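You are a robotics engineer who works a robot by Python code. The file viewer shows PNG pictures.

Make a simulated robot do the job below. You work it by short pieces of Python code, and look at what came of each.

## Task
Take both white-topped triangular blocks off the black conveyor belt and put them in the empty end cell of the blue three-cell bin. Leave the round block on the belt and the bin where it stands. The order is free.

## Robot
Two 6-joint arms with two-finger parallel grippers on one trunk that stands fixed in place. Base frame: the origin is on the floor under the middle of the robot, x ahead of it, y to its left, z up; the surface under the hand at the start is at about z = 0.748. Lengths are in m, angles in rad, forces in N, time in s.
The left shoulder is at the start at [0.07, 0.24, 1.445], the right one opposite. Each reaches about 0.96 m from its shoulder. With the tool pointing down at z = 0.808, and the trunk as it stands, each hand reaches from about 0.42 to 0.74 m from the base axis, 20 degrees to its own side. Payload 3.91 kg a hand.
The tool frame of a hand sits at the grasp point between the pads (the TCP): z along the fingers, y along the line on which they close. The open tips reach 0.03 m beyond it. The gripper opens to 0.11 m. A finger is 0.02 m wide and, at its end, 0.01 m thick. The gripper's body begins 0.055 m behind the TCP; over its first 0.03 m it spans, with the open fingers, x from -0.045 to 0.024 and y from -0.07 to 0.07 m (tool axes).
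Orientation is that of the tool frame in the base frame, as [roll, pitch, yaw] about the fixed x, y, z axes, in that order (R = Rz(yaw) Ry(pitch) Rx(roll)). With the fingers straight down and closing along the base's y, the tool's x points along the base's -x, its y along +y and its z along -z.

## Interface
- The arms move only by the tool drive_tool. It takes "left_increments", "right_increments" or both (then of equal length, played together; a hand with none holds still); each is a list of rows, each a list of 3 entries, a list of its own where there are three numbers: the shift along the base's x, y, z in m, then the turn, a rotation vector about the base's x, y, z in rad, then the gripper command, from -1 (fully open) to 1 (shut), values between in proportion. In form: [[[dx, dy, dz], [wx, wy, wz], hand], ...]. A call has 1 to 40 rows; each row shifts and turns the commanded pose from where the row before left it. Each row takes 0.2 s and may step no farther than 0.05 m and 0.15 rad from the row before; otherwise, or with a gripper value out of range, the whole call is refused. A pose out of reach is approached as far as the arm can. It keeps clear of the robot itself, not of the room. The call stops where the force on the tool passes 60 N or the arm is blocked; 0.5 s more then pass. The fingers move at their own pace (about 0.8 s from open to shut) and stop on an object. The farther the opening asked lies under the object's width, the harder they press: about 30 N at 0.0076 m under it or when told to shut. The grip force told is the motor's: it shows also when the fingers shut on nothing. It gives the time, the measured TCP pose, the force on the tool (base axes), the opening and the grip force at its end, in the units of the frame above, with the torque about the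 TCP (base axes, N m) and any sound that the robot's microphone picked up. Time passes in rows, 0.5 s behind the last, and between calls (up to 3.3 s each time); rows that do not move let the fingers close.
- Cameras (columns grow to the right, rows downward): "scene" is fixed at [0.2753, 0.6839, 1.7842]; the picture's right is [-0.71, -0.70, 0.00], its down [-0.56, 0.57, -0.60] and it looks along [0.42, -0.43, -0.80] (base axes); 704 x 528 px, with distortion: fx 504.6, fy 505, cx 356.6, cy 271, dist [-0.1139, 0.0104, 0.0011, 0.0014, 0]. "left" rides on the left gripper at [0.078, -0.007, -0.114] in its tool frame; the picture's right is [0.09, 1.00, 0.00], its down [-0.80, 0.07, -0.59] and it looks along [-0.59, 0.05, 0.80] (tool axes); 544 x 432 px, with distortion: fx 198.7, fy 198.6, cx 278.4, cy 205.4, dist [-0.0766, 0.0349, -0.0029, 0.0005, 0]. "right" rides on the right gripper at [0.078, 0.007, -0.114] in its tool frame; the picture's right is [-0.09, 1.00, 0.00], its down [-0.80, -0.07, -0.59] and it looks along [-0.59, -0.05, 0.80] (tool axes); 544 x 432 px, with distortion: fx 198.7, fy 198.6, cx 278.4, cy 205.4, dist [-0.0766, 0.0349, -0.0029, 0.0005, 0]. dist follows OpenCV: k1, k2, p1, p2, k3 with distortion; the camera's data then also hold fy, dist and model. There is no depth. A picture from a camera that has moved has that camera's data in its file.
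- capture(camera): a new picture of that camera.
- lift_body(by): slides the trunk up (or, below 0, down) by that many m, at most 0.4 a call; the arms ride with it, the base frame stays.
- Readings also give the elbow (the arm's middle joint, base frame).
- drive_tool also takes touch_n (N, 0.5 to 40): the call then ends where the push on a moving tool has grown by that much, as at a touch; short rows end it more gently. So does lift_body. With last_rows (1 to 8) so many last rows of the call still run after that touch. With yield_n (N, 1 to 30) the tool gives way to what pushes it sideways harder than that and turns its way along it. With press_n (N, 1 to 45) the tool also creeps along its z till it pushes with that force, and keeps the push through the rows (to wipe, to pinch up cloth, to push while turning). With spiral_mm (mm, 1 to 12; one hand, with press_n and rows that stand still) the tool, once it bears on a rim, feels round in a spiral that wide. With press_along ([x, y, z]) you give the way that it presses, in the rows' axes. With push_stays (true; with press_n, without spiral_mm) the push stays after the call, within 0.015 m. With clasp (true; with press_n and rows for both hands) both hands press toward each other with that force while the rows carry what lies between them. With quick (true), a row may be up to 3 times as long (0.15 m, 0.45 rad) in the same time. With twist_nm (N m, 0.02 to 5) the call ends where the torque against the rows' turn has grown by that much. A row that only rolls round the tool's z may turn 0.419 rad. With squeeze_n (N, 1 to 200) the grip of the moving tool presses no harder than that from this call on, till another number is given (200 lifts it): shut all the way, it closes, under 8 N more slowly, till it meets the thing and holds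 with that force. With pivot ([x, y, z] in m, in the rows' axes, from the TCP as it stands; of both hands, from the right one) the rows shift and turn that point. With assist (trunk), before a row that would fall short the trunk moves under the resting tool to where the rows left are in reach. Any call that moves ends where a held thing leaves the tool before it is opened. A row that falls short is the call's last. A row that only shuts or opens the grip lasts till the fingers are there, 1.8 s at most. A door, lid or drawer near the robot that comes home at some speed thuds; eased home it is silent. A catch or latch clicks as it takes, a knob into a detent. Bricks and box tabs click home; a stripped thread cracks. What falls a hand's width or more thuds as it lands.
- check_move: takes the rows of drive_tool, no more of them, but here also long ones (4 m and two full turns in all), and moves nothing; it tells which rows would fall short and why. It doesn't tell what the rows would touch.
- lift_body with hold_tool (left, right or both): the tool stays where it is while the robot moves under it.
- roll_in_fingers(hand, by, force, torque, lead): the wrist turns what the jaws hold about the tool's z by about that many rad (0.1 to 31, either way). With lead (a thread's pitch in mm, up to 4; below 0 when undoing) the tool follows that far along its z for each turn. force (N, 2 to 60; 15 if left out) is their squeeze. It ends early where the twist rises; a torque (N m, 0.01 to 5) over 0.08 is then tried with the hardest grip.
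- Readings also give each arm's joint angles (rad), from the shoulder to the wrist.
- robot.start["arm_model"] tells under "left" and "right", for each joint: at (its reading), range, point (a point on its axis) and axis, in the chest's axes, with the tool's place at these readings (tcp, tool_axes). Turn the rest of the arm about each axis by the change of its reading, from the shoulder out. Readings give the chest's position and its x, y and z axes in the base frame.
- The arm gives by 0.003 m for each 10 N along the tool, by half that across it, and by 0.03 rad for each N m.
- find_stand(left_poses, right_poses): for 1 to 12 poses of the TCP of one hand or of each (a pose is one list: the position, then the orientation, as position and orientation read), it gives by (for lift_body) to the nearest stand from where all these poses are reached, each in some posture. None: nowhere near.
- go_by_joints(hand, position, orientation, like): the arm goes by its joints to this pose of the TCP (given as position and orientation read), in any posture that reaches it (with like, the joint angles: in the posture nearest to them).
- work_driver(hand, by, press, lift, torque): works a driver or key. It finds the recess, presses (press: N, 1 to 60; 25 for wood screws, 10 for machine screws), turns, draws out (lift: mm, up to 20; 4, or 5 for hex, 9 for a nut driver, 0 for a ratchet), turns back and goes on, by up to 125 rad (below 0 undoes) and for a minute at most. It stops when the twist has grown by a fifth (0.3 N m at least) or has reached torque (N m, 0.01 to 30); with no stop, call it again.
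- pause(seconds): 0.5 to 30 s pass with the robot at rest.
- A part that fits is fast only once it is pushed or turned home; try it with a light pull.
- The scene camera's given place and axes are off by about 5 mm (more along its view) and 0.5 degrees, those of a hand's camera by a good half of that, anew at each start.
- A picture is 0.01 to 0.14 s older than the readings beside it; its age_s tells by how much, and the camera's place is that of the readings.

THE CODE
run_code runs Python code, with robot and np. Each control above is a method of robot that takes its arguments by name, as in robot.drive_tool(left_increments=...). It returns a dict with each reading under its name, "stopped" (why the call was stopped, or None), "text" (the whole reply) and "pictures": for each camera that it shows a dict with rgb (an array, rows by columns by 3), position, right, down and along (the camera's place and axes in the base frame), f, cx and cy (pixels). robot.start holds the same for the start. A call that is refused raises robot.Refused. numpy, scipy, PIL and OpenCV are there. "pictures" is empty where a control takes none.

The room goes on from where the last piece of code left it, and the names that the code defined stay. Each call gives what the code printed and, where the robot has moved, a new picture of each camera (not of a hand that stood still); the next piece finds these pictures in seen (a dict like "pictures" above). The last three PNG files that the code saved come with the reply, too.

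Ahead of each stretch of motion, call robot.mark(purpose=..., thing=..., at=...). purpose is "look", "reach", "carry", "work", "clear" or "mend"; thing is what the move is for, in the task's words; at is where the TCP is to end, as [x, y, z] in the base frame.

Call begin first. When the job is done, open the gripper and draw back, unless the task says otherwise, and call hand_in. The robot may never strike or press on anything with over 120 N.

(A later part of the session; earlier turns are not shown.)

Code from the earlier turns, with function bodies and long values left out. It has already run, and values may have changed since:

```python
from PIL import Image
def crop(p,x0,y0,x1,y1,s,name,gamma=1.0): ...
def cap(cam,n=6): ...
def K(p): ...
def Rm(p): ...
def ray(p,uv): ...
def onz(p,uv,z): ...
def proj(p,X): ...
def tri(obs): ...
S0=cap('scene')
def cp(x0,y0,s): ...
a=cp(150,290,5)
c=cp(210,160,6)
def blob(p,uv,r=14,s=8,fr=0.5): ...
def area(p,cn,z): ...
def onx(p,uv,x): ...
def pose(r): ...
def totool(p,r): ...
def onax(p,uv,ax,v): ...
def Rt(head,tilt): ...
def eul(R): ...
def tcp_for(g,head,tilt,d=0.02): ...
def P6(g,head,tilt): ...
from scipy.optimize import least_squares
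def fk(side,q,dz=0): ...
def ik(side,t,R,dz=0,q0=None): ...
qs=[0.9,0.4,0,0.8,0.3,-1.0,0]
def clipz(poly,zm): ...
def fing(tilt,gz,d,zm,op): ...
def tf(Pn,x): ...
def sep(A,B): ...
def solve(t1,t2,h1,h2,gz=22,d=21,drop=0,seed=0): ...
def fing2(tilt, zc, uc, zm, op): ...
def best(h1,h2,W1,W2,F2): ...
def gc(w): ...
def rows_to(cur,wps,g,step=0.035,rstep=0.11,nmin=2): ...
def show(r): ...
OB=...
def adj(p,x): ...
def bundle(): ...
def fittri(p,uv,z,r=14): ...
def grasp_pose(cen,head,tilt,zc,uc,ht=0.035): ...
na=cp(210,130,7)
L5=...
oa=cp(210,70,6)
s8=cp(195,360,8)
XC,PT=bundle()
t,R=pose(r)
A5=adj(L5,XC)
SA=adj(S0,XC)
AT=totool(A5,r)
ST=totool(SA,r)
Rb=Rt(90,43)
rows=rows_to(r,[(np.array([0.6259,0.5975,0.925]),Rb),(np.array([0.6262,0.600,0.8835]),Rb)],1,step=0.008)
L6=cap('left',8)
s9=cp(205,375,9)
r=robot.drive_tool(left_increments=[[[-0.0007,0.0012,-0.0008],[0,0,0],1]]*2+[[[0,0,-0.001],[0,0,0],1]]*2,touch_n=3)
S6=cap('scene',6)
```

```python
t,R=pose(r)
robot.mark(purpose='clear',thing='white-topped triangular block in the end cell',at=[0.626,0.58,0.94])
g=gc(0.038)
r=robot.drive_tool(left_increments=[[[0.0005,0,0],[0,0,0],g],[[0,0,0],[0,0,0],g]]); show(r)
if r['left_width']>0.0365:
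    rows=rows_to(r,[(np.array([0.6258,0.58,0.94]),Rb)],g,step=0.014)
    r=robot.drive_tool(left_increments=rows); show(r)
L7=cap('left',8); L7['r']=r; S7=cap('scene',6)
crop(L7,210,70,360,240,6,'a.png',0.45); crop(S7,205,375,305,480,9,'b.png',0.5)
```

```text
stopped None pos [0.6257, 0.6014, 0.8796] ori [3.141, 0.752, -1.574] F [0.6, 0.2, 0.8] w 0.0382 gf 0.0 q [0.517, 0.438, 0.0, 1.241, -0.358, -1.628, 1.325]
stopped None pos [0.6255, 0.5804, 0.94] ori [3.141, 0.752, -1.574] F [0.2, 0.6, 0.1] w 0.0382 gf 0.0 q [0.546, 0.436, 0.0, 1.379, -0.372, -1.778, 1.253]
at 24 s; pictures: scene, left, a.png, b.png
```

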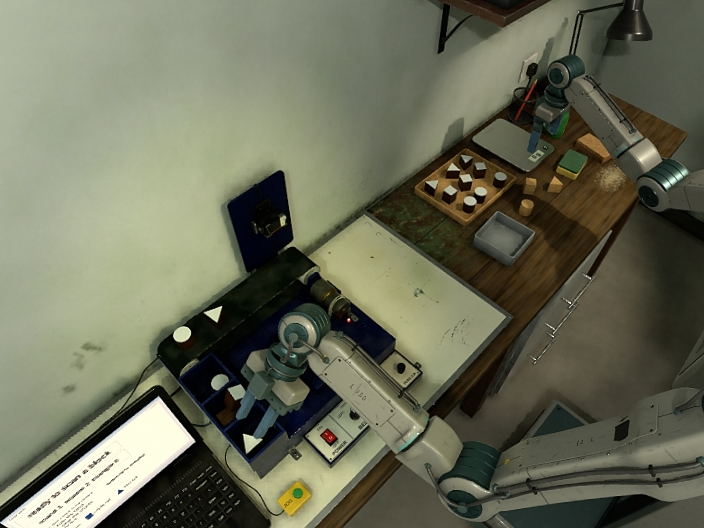

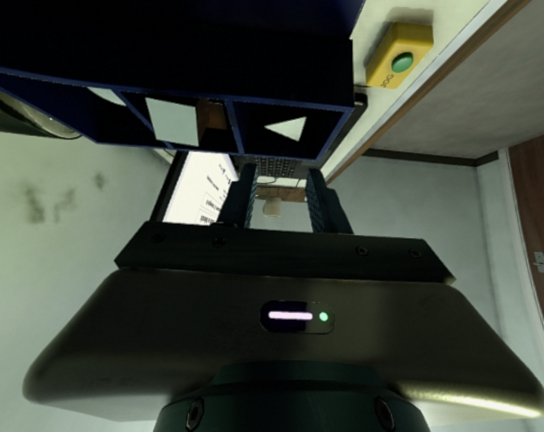

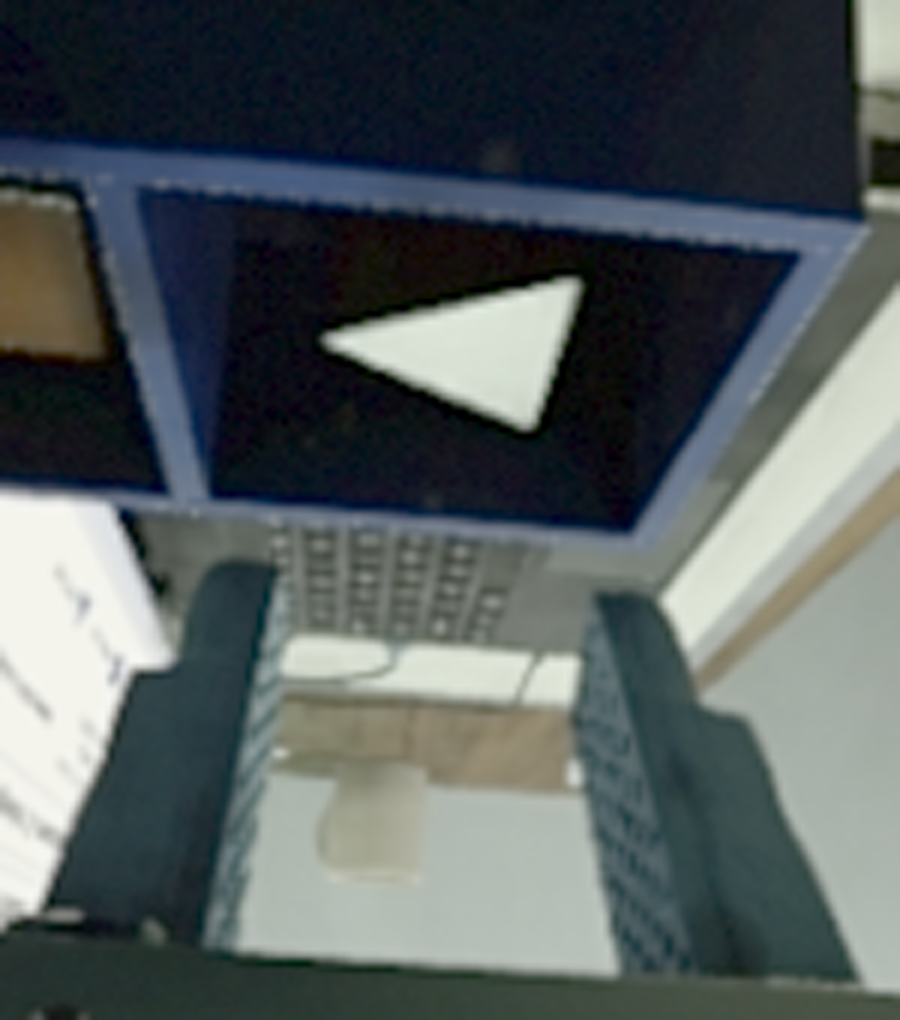

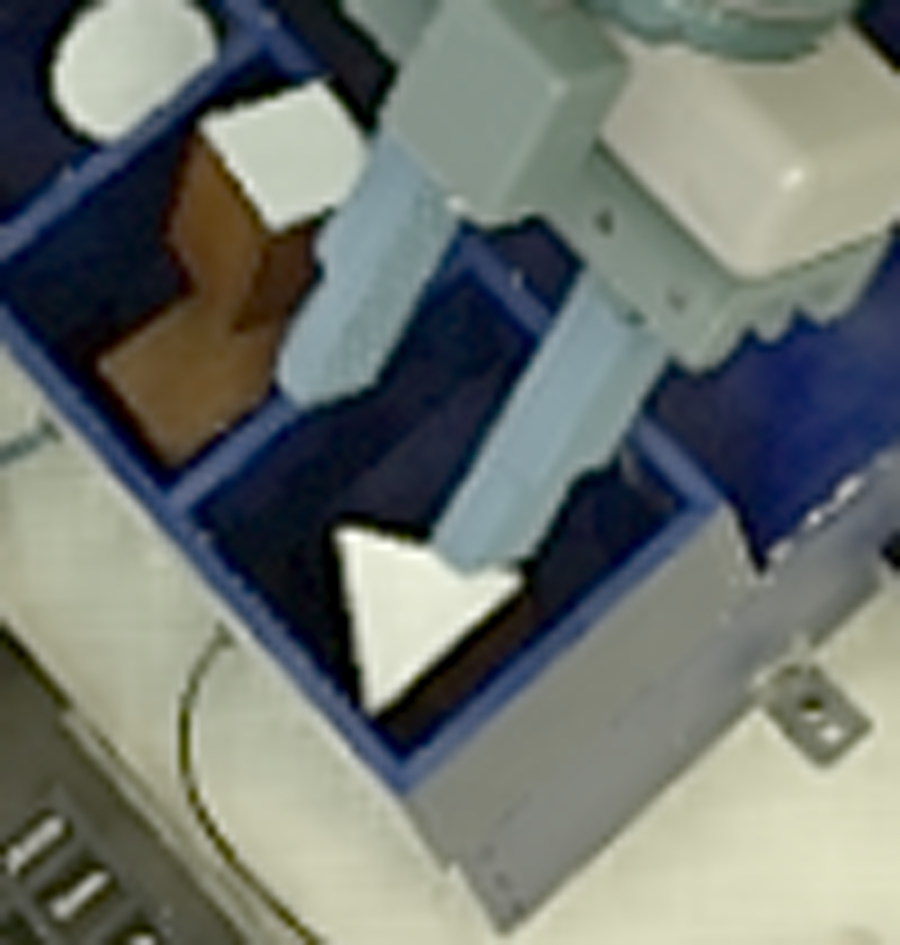

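```python
A7=adj(L7,XC)
for u,v in [((366,722),(534,436)),((333,524),(312,342)),((527,577),(587,273))]: print(*tri([(SA,s9(*u)),(A7,oa(*v))]))
print([onz(A7,oa(*u),0.8846) for u in [(135,186),(800,254),(211,497),(633,531)]])
for k in ['T1a','T1b','T1c','T1c_foot','T2b','T2c','T2a']: print(k,PT[k])
F1=fittri(SA,a(323,120),PT['T1b'][2]);print(F1, fittri(SA,c(358,603),PT['T1b'][2]))
for tl in [24,26,28,30]:
    G1=grasp_pose(F1[0],F1[1]+90,tl,0.913,0.0)
    print(tl,G1[0],ik('left',*G1,-0.169,qs)[0].round(2))
    B=grasp_pose([0.6308,0.583],-90,tl,0.854,0.0)
    print('   ',B[0],ik('left',*B,-0.169,[0.82,0.69,0,0.69,0.93,-1.87,-2.])[0].round(2),ik('left',B[0]+[0,0,0.07],B[1],-0.169,[0.82,0.69,0,0.69,0.93,-1.87,-2.]))
```

```text
[0.6079 0.635  0.8676] [array([-0., -0.]), array([ 0., -0.])]
[0.6452 0.6141 0.8669] [array([-0.,  0.]), array([-0., -0.])]
[0.6082 0.5921 0.8665] [array([0.2, 0.1]), array([-0.4,  0.2])]
[array([0.6612, 0.5595, 0.8846]), array([0.5911, 0.5596, 0.8846]), array([0.6605, 0.633 , 0.8846]), array([0.5912, 0.632 , 0.8846])]
T1a [0.8731 0.5214 0.9274]
T1b [0.8584 0.4848 0.9272]
T1c [0.8334 0.5151 0.9269]
T1c_foot [0.8356 0.5155 0.8943]
T2b [0.877  0.3182 0.9272]
T2c [0.8614 0.3567 0.9269]
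T2a [0.9058 0.3496 0.9277]
(array([0.8555, 0.5071]), np.float64(-81.24481889304872), np.float64(0.03400273414698245)) (array([0.8802, 0.3418]), np.float64(-99.8641588457228), np.float64(0.03433853234331078))
24 [0.8534 0.5009 0.9445] [ 1.18  0.34  0.    0.34  0.2  -1.13 -0.18]
    [0.625  0.5861 0.8855] [ 0.76  0.67  0.    0.76  0.85 -1.81 -1.98] (array([ 0.7881,  0.7055,  0.    ,  0.8873,  0.8936, -1.9381, -1.8848]), np.float64(1.4885926084394563e-10))
26 [0.8523 0.5007 0.9443] [ 1.12  0.34  0.    0.45  0.22 -1.15 -0.17]
    [0.625  0.5872 0.8853] [ 0.78  0.67  0.    0.71  0.87 -1.81 -2.  ] (array([ 0.8007,  0.7082,  0.    ,  0.8534,  0.9167, -1.9404, -1.8978]), np.float64(3.6933019455658644e-11))
28 [0.8512 0.5006 0.9442] [ 1.07  0.35  0.    0.53  0.24 -1.15 -0.16]
    [0.625  0.5883 0.8852] [ 0.8   0.67  0.    0.67  0.88 -1.81 -2.02] (array([ 0.8142,  0.7104,  0.    ,  0.8178,  0.938 , -1.943 , -1.9119]), np.float64(2.645127405658534e-12))
30 [0.8501 0.5004 0.944 ] [ 1.03  0.35  0.    0.6   0.25 -1.14 -0.15]
    [0.625  0.5893 0.885 ] [ 0.82  0.67  0.    0.62  0.9  -1.82 -2.05] (array([ 0.8288,  0.7121,  0.    ,  0.7802,  0.9576, -1.946 , -1.9272]), np.float64(1.1172517542937684e-09))
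at 24 s; pictures: none, as the robot has not moved
```

```python
H1=F1[1]+90
G1=grasp_pose([0.8538,0.5068],H1,28,0.9125,-0.0015)
robot.mark(purpose='reach',thing='second white-topped triangular block on the belt',at=G1[0].tolist())
wps=[(np.array([0.66,0.545,0.98]),Rt(72,41)),(np.array([0.80,0.497,0.995]),Rt(H1+5,29)),(G1[0]-0.03*G1[1][:,2],G1[1]),G1]
rows=rows_to(r,wps,gc(0.058),step=0.024,rstep=0.11)
ck=robot.check_move(left_increments=rows)['text'];print(len(rows),ck,G1[0])
if 'every row' in ck:
    r=robot.drive_tool(left_increments=rows); show(r)
    L8=cap('left',8); L8['r']=r
    crop(L8,210,130,350,250,7,'a.png',0.45)
```

```text
17 every row is in reach [0.848  0.5    0.9437]
stopped None pos [0.8481, 0.4994, 0.946] ori [-3.135, 0.485, -2.983] F [0.1, 0.7, 0.3] w 0.0582 gf 0.1 q [1.037, 0.353, 0.0, 0.618, 0.251, -1.196, -0.14]
at 29 s; pictures: scene, left, a.png
```

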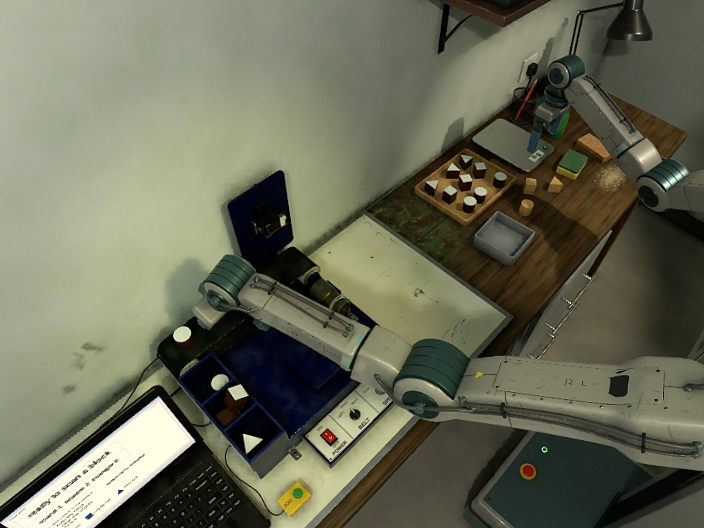

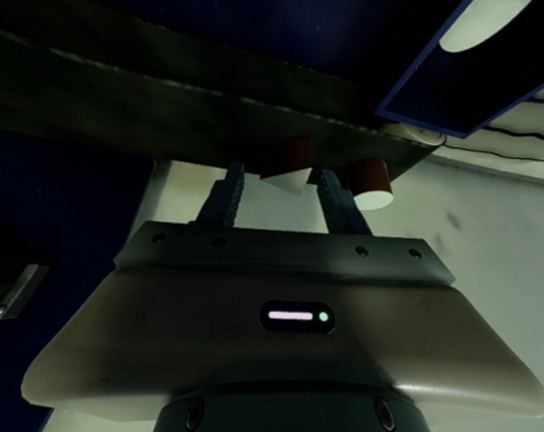

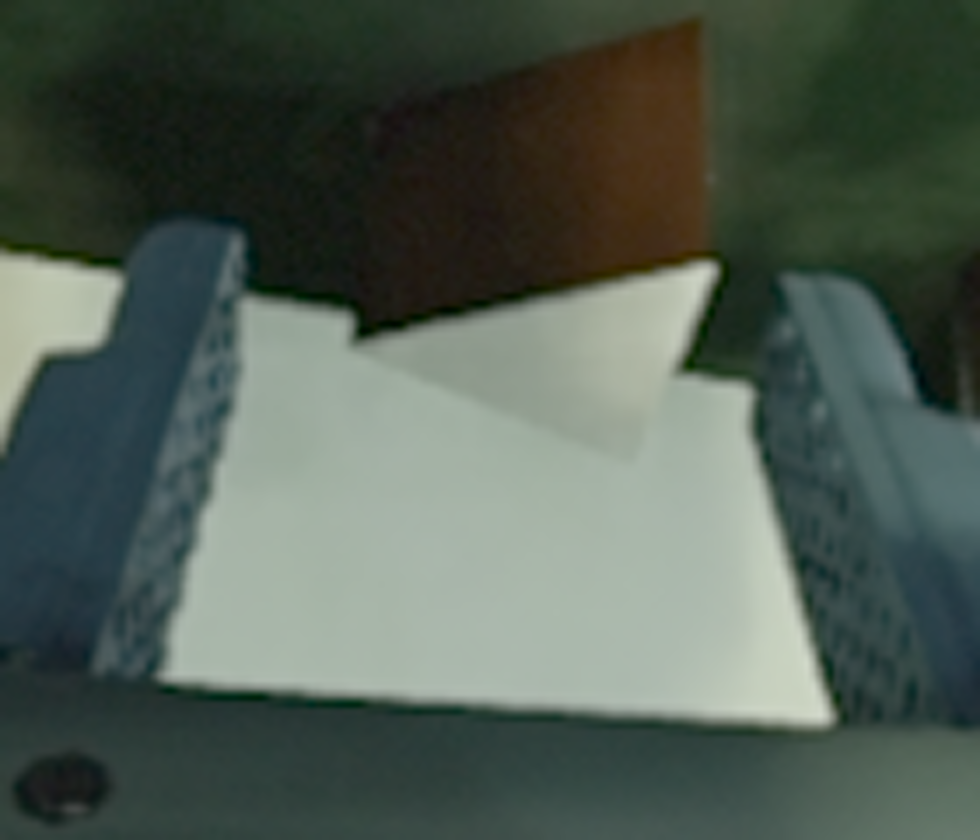

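```python
def fitblock(A,obs,x0):
    def model(x):
        V={k:np.array([x[0]+0.0231*np.cos(x[3]+d),x[1]+0.0231*np.sin(x[3]+d),x[2]]) for k,d in [('b',0),('a',2*np.pi/3),('c',-2*np.pi/3)]}
        V['cf']=V['c']-[0,0,0.032];V['bf']=V['b']-[0,0,0.032];return V
    s=least_squares(lambda x:np.concatenate([proj(p,model(x)[k])[0]-u for p,k,u in obs]),x0,x_scale=[.001,.001,.001,.03])
    return s.x,model(s.x),s.fun.round(1)
A8=adj(L8,XC);t,R=pose(r)
ob=[(A8,'a',na(638,464)),(A8,'b',na(352,342)),(A8,'c',na(722,258)),(A8,'cf',na(703,14)),(A8,'bf',na(365,115))]
for o in [ob,ob+[(SA,'a',a(268,116)),(SA,'b',a(363,79)),(SA,'c',a(337,167))]]:
    x,V,e=fitblock(A8,o,[0.854,0.507,0.927,-1.42]);print(x,np.degrees(x[3]),e);print({k:(R.T@(v-t)*1000).round(1).tolist() for k,v in V.items()})
```

```text
[ 0.8536  0.5072  0.9265 -1.4198] -81.35134392908952 [-0.1 -0.2 -0.7  0.3 -0.8  0.3  0.7 -0.2  1.1 -0.4]
{'b': [3.4, -16.1, 20.4], 'a': [-14.6, 18.5, 29.6], 'c': [20.8, 18.6, 11.0], 'cf': [35.7, 18.8, 39.3], 'bf': [18.3, -15.9, 48.7]}
[ 0.854   0.5073  0.9262 -1.4196] -81.33689206566011 [-0.2 -0.3 -0.6  0.4 -0.9  0.4  0.6 -0.   1.2 -0.2  0.2  0.1  0.1  0.8  0.2  0. ]
{'b': [3.1, -16.1, 20.8], 'a': [-14.8, 18.5, 30.1], 'c': [20.6, 18.7, 11.4], 'cf': [35.5, 18.9, 39.7], 'bf': [18.0, -15.9, 49.2]}
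at 29 s; pictures: none, as the robot has not moved
```

```python
robot.mark(purpose='reach',thing='second white-topped triangular block on the belt',at=G1[0].tolist())
r=robot.drive_tool(left_increments=[[[0,0.0006,-0.0008],[0,0,0],1]],squeeze_n=14); show(r)
rG1=r; L9=cap('left',6); L9['r']=r
crop(L9,210,130,350,250,7,'a.png',0.45)
t,R=pose(r)
Rc=Rt(-90,28)
wpsB=[(t+[-0.015,-0.001,0.035],R),(np.array([0.73,0.52,0.995]),Rt(-35,28)),(np.array([0.637,0.58,0.975]),Rt(-82,28)),(np.array([0.6253,0.590,0.948]),Rc)]
rows=rows_to(r,wpsB,1,step=0.03,rstep=0.11)
print(len(rows),robot.check_move(left_increments=rows)['text'])
```

```text
stopped None pos [0.8472, 0.5006, 0.9442] ori [-3.138, 0.485, -2.979] F [0.4, 0.9, 0.2] w 0.0334 gf 9.3 q [1.037, 0.353, 0.0, 0.614, 0.246, -1.194, -0.136]
19 every row is in reach
at 30 s; pictures: scene, left, a.png
```

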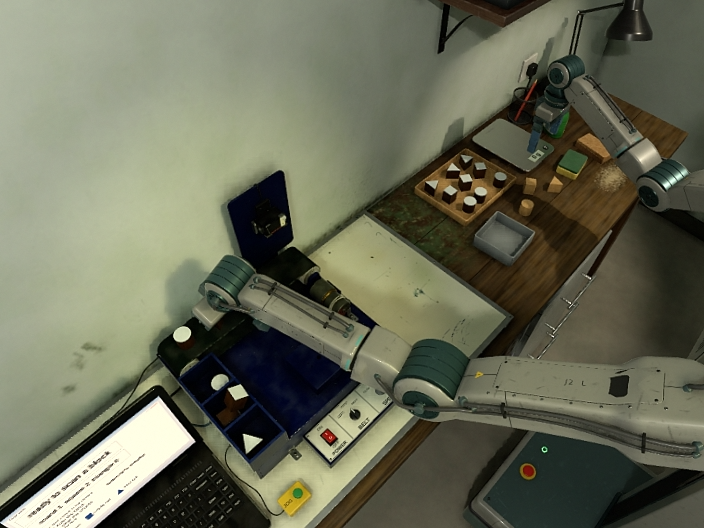

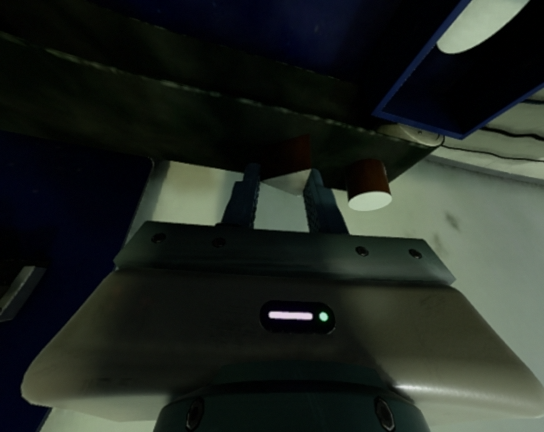

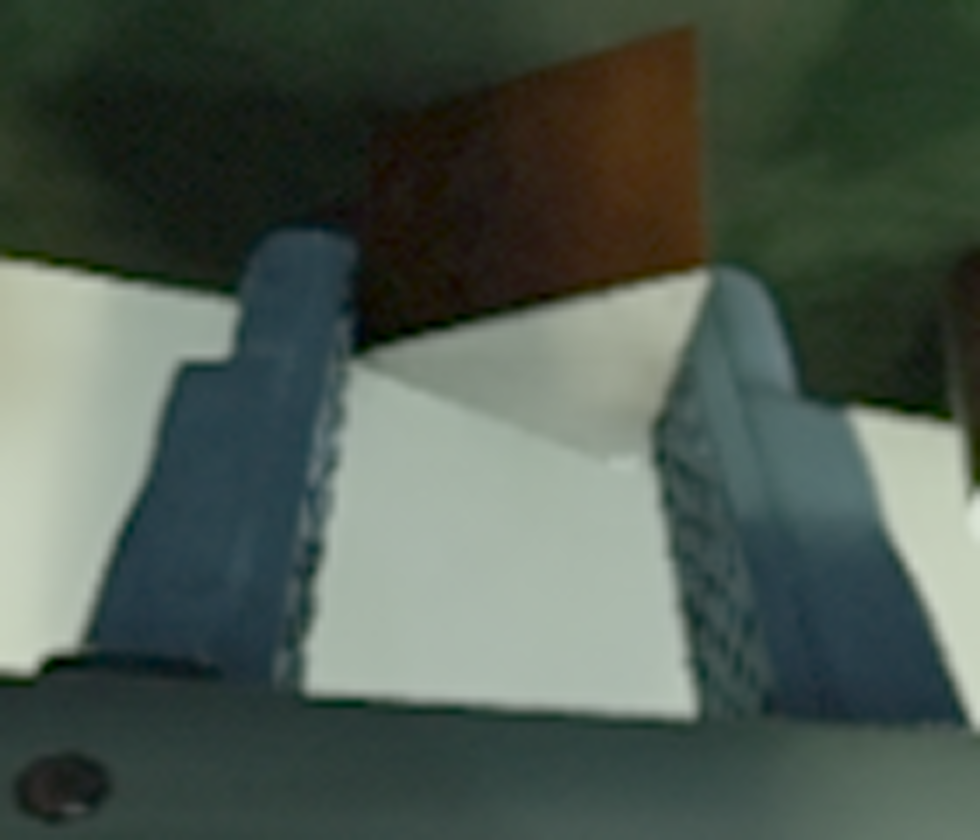

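```python
robot.mark(purpose='carry',thing='second white-topped triangular block to the end cell of the blue bin',at=[0.6253,0.590,0.885])
r=robot.drive_tool(left_increments=rows); show(r)
L10=cap('left',8); L10['r']=r; S10=cap('scene',6)
crop(L10,210,70,360,240,6,'a.png',0.45); crop(S10,195,360,315,480,8,'b.png',0.5)
```

```text
stopped None pos [0.6259, 0.5907, 0.9464] ori [-3.137, 0.487, 1.57] F [0.2, 0.4, 0.5] w 0.0333 gf 14.1 q [0.803, 0.712, 0.0, 0.82, 0.942, -1.936, -1.916]
at 35 s; pictures: scene, left, a.png, b.png
```

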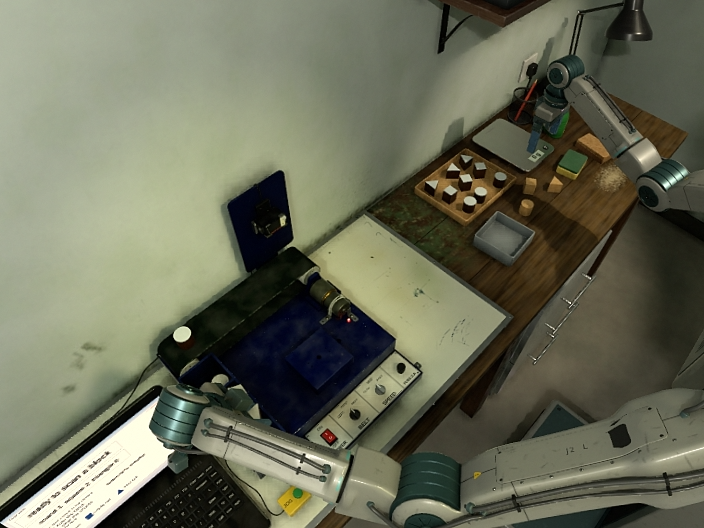

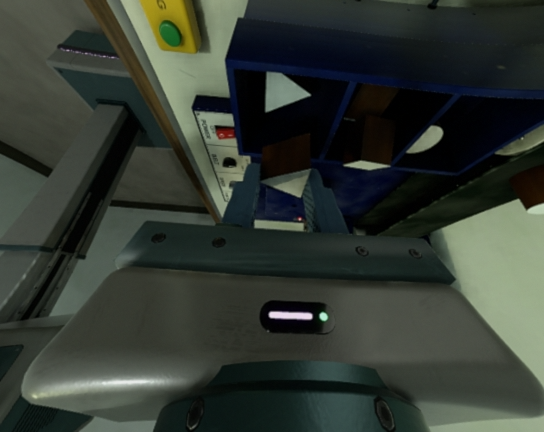

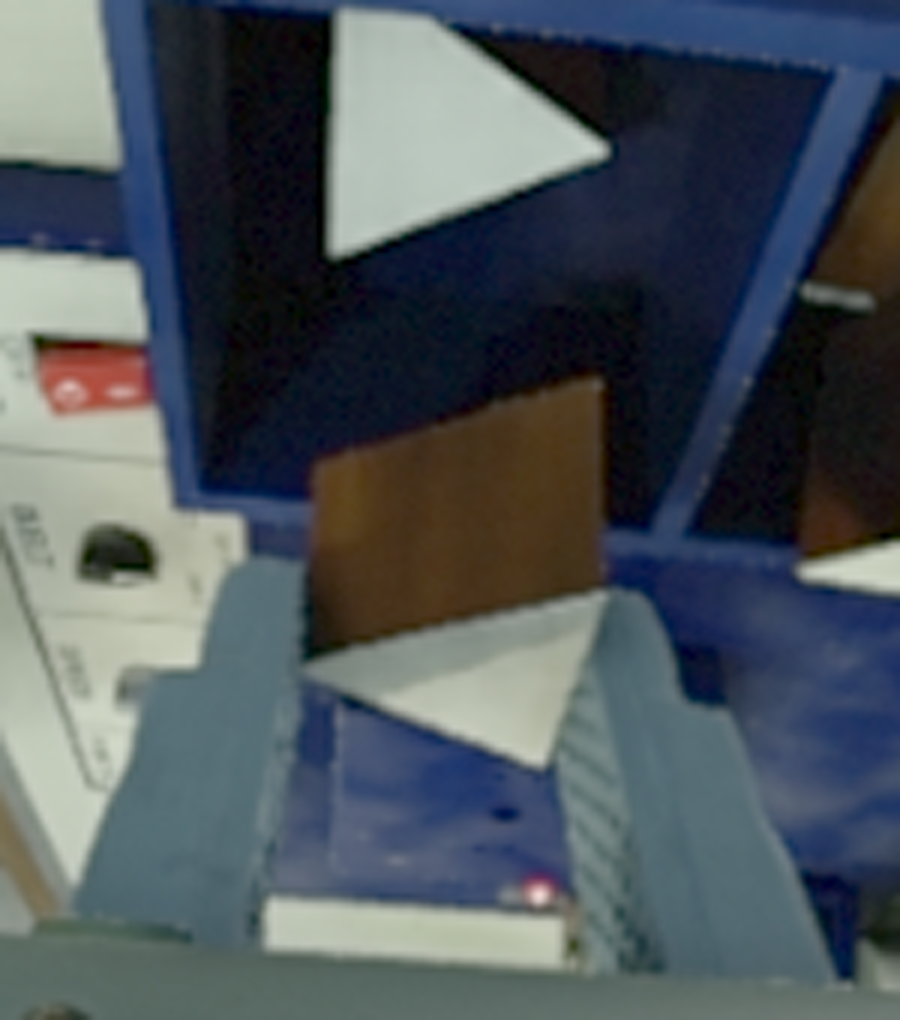

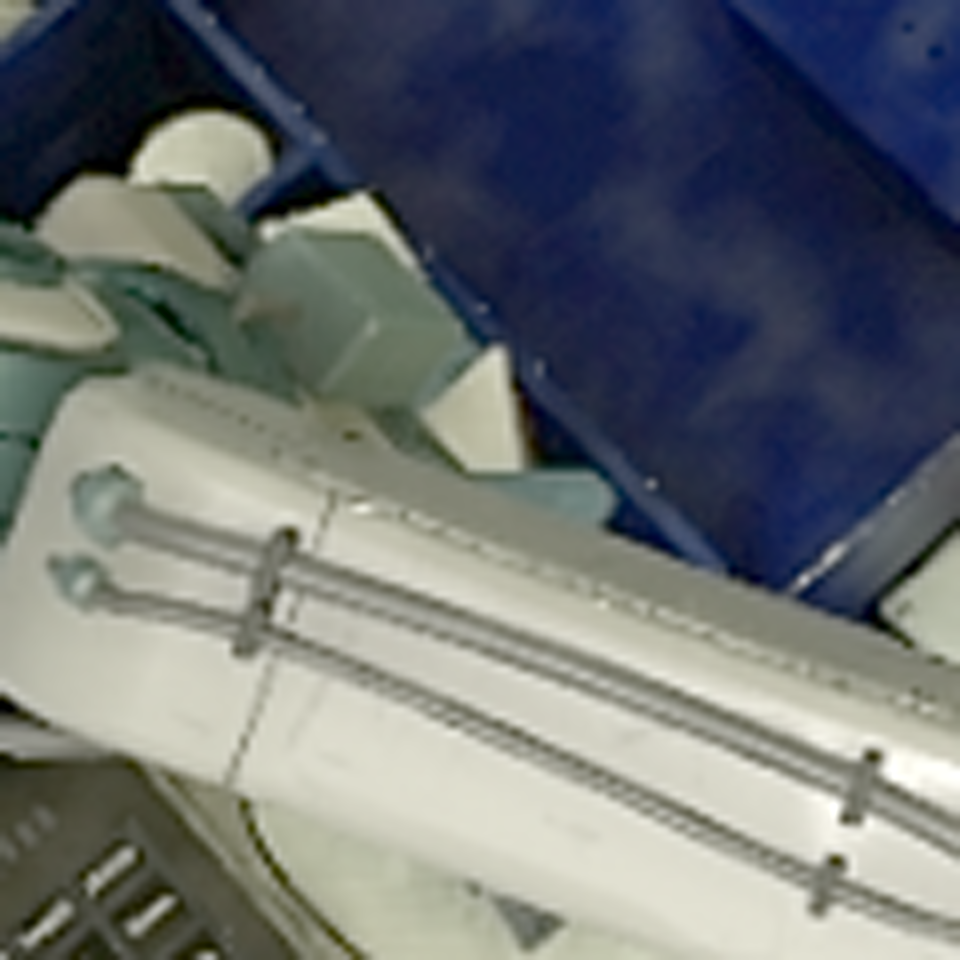

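```python
A10=adj(L10,XC);t,R=pose(r)
ob=[(A10,'a',oa(543,773)),(A10,'b',oa(301,668)),(A10,'c',oa(610,587)),(A10,'cf',oa(602,375)),(A10,'bf',oa(314,463))]
for o in [ob,ob+[(SA,'a',s8(503,340))]]:
    x,V,e=fitblock(A10,o,[0.631,0.584,0.93,3.14]);print(x,np.degrees(x[3]),e);print(V)
for k,u in [('in_n-',(200,492)),('in_f-',(650,531)),('in_f+',(838,66)),('in_n+',(147,-3))]:
    print(k,PT[k],onz(A10,oa(*u),0.8846),tri([(A10,oa(*u)),(A5,OB[k][-1][1])]))
print('first',onz(A10,oa(329,265),0.867),onz(A10,oa(617,151),0.867))
print('cam body',[onax(totool(SA,r),np.array(u,float),1,0.0) for u in [(178,473),(168,463)]])
```

```text
[0.6321 0.5838 0.9298 3.148 ] 180.36478487067868 [ 0.6 -1.3 -1.3 -0.3  0.2  0.9  0.2  0.2  0.3  0.3]
{'b': array([0.609 , 0.5837, 0.9298]), 'a': array([0.6438, 0.5639, 0.9298]), 'c': array([0.6435, 0.6039, 0.9298]), 'cf': array([0.6435, 0.6039, 0.8978]), 'bf': array([0.609 , 0.5837, 0.8978])}
[0.6322 0.5835 0.9296 3.1478] 180.35620980804046 [ 0.6 -1.4 -1.2 -0.3  0.1  0.9  0.2  0.3  0.4  0.4 -0.   0.4]
{'b': array([0.6091, 0.5834, 0.9296]), 'a': array([0.6438, 0.5636, 0.9296]), 'c': array([0.6436, 0.6036, 0.9296]), 'cf': array([0.6436, 0.6036, 0.8976]), 'bf': array([0.6091, 0.5834, 0.8976])}
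in_n- [0.5904 0.5604 0.8847] [0.59   0.5605 0.8846] (array([0.5902, 0.5606, 0.8847]), [array([ 0.2, -0. ]), array([0.3, 0.1])])
in_f- [0.6615 0.5608 0.8846] [0.661  0.5609 0.8846] (array([0.6612, 0.5608, 0.8846]), [array([0.2, 0.1]), array([ 0.4, -0.1])])
in_f+ [0.6611 0.6363 0.8844] [0.6614 0.6363 0.8846] (array([0.6614, 0.6361, 0.8843]), [array([-0.2, -0. ]), array([-0.1,  0. ])])
in_n+ [0.5903 0.6356 0.8843] [0.5903 0.6354 0.8846] (array([0.5903, 0.6352, 0.8842]), [array([ 0.2, -0. ]), array([0.1, 0. ])])
first [0.6082 0.5904 0.867 ] [0.6443 0.6122 0.867 ]
cam body [array([ 0.1228,  0.    , -0.0824]), array([ 0.0967,  0.    , -0.1296])]
at 35 s; pictures: none, as the robot has not moved
```

```python
robot.mark(purpose='carry',thing='second white-topped triangular block to the end cell of the blue bin',at=[0.6247,0.5895,0.884])
rows=rows_to(r,[(t+[-0.0008,0.0002,-0.02],R),(t+[-0.0013,-0.0008,-0.0625],R)],1,step=0.008)
r=robot.drive_tool(left_increments=rows,touch_n=3.5); show(r)
L11=cap('left',8); L11['r']=r
crop(L11,190,110,390,250,5,'a.png',0.45)
```

```text
stopped None pos [0.625, 0.5892, 0.8846] ori [-3.141, 0.491, 1.571] F [-0.7, 0.4, -0.3] w 0.0333 gf 14.9 q [0.782, 0.677, 0.0, 0.696, 0.901, -1.822, -2.012]
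at 38 s; pictures: scene, left, a.png
```

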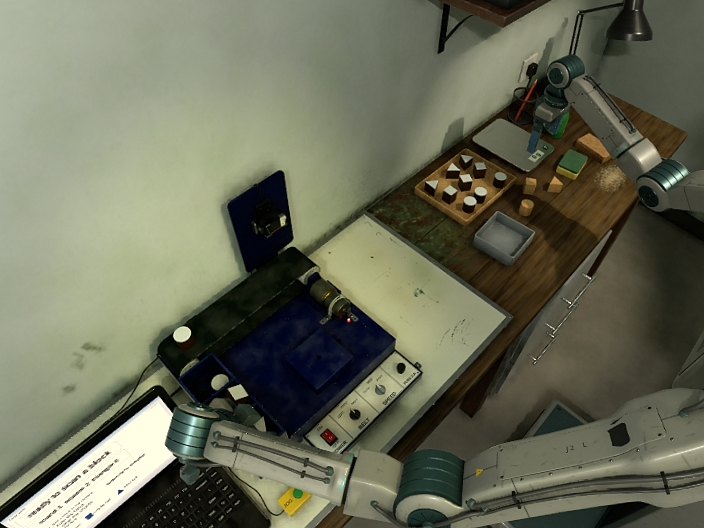

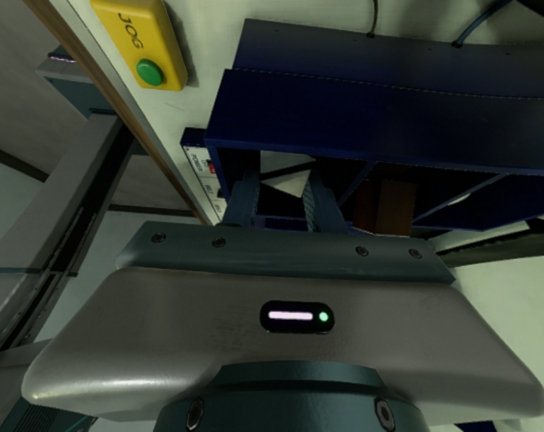

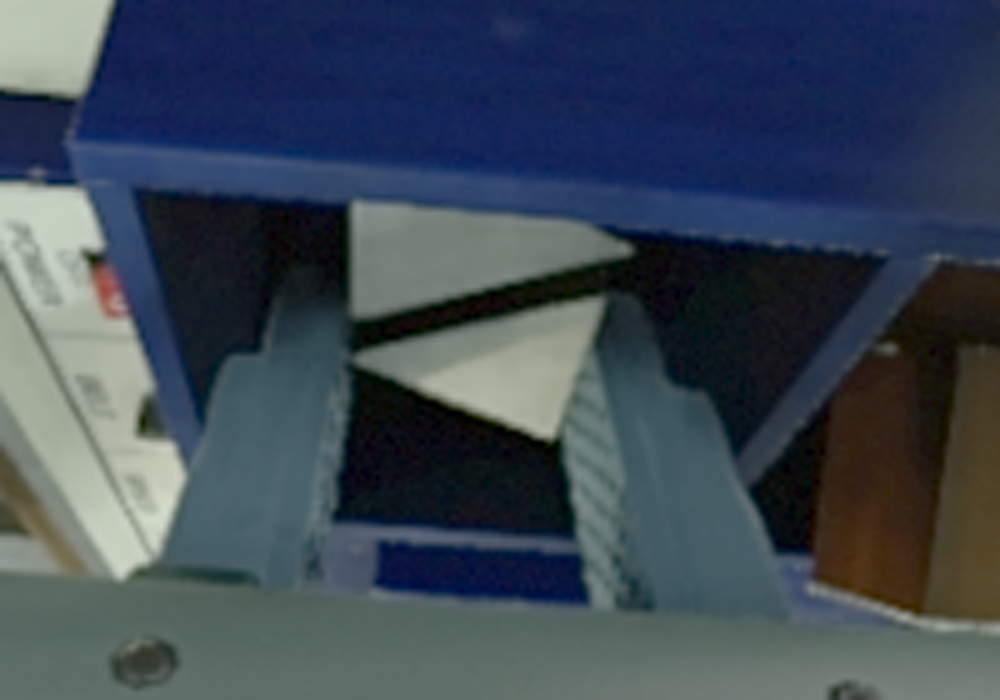

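```python
t,R=pose(r)
robot.mark(purpose='clear',thing='both triangular blocks in the end cell of the blue bin',at=[0.55,0.47,1.02])
g=gc(0.0378)
r=robot.drive_tool(left_increments=[[[0.0005,0,0],[0,0,0],g],[[0,0,0],[0,0,0],g]]); show(r)
if r['left_width']>0.0365:
    wps=[(np.array([0.6254,0.5895,0.905]),R),(np.array([0.6254,0.5895,0.94]),R),(np.array([0.55,0.47,1.02]),Rt(-35,28))]
    rows=rows_to(r,wps,g,step=0.018)
    ck=robot.check_move(left_increments=rows)['text'];print(len(rows),ck)
    if 'every row' in ck:
        r=robot.drive_tool(left_increments=rows); show(r)
SF=cap('scene',6)
crop(SF,150,290,330,500,5,'a.png',0.55)
D=np.abs(SF['rgb']-S0['rgb']).max(2); Image.fromarray(np.clip(D*4,0,255).astype(np.uint8)).resize((1056,792)).save('b.png')
```

```text
stopped None pos [0.6249, 0.5899, 0.8838] ori [-3.136, 0.487, 1.569] F [-0.8, -0.5, 0.2] w 0.0381 gf 0.0 q [0.784, 0.675, 0.0, 0.691, 0.899, -1.822, -2.012]
14 every row is in reach
stopped None pos [0.5501, 0.4705, 1.02] ori [3.134, 0.497, 2.534] F [0.1, 0.3, 0.3] w 0.0381 gf 0.1 q [0.225, 1.014, 0.0, 1.848, 1.248, -1.461, -0.335]
at 42 s; pictures: scene, left, a.png, b.png
```

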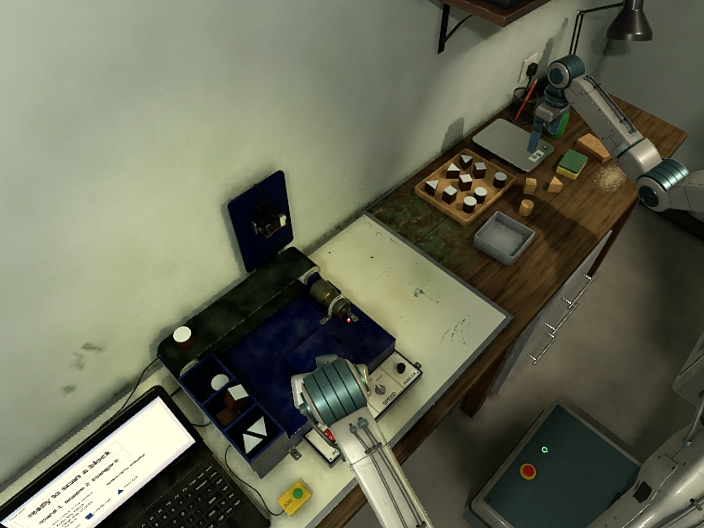

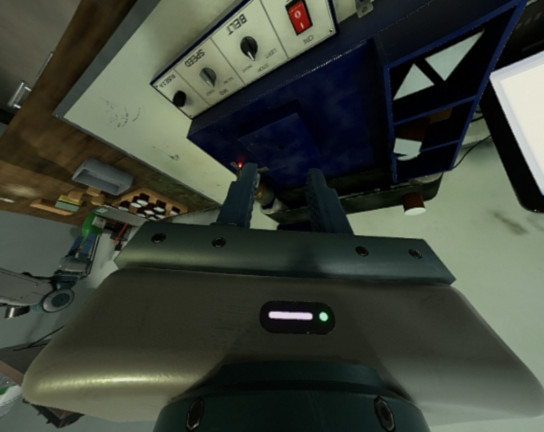

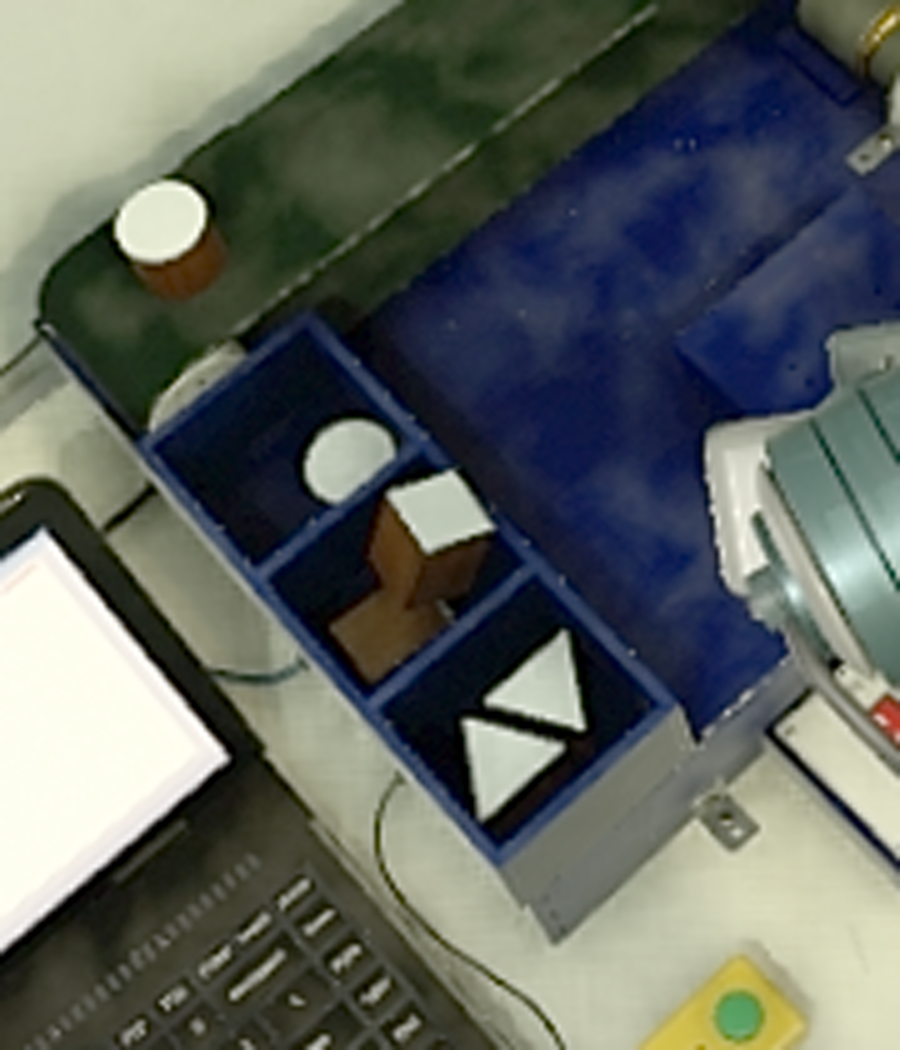

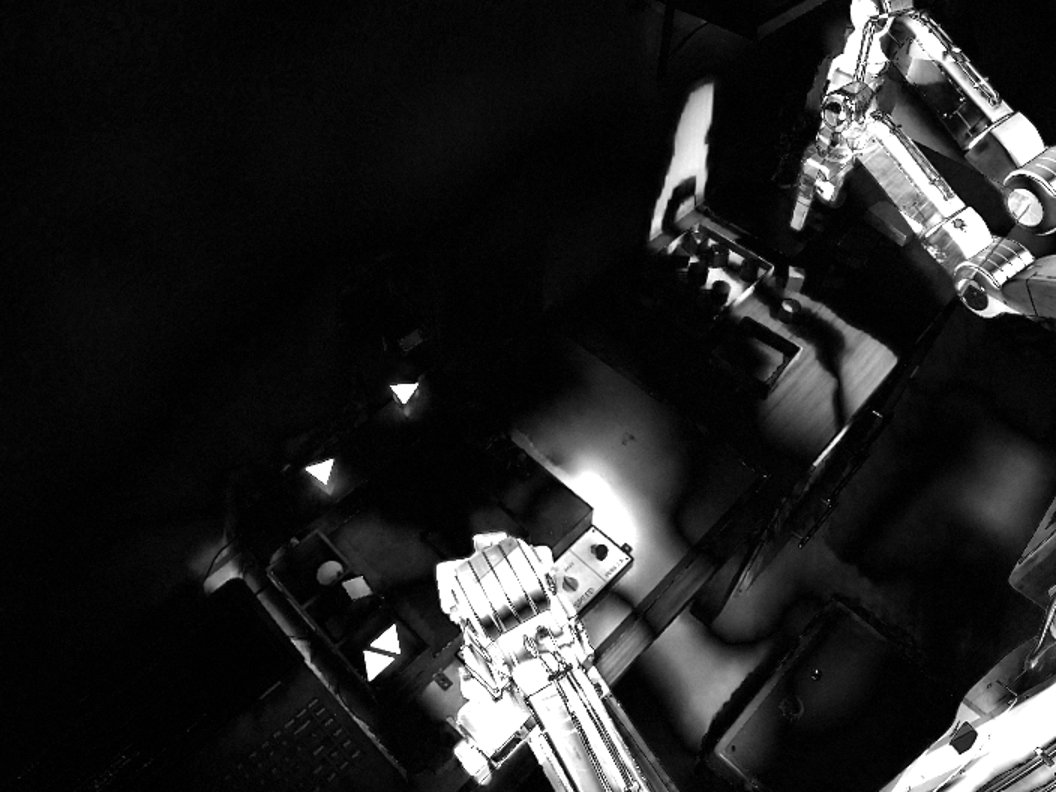

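```python
robot.mark(purpose='clear',thing='both triangular blocks in the end cell of the blue bin',at=[0.535,0.47,1.035])
r=robot.drive_tool(left_increments=[[[-0.005,0,0.005],[0,0,0],-1]]*3); show(r)
```

```text
stopped None pos [0.5343, 0.4695, 1.0369] ori [3.136, 0.494, 2.534] F [0.0, 0.2, 0.0] w 0.1098 gf 0.1 q [0.183, 1.107, 0.0, 1.897, 1.321, -1.412, -0.288]
at 43 s; pictures: scene, left
```

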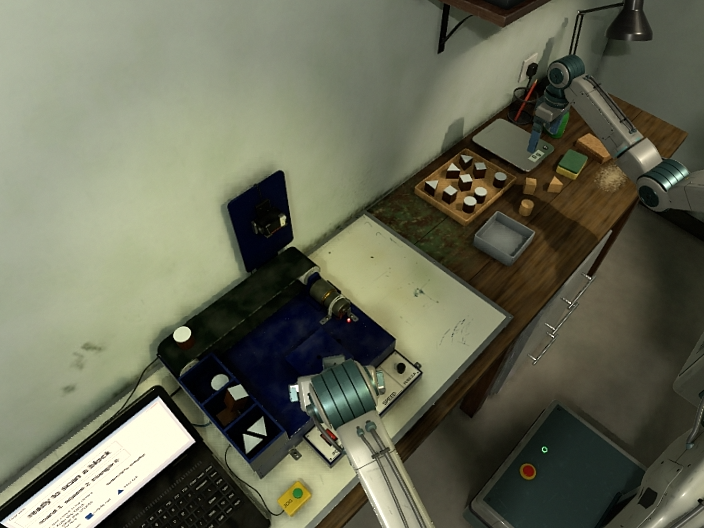

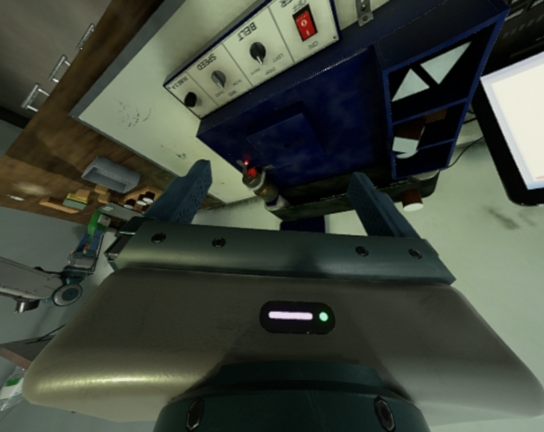

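Request:
hand_in()

```text
Handed in.
```

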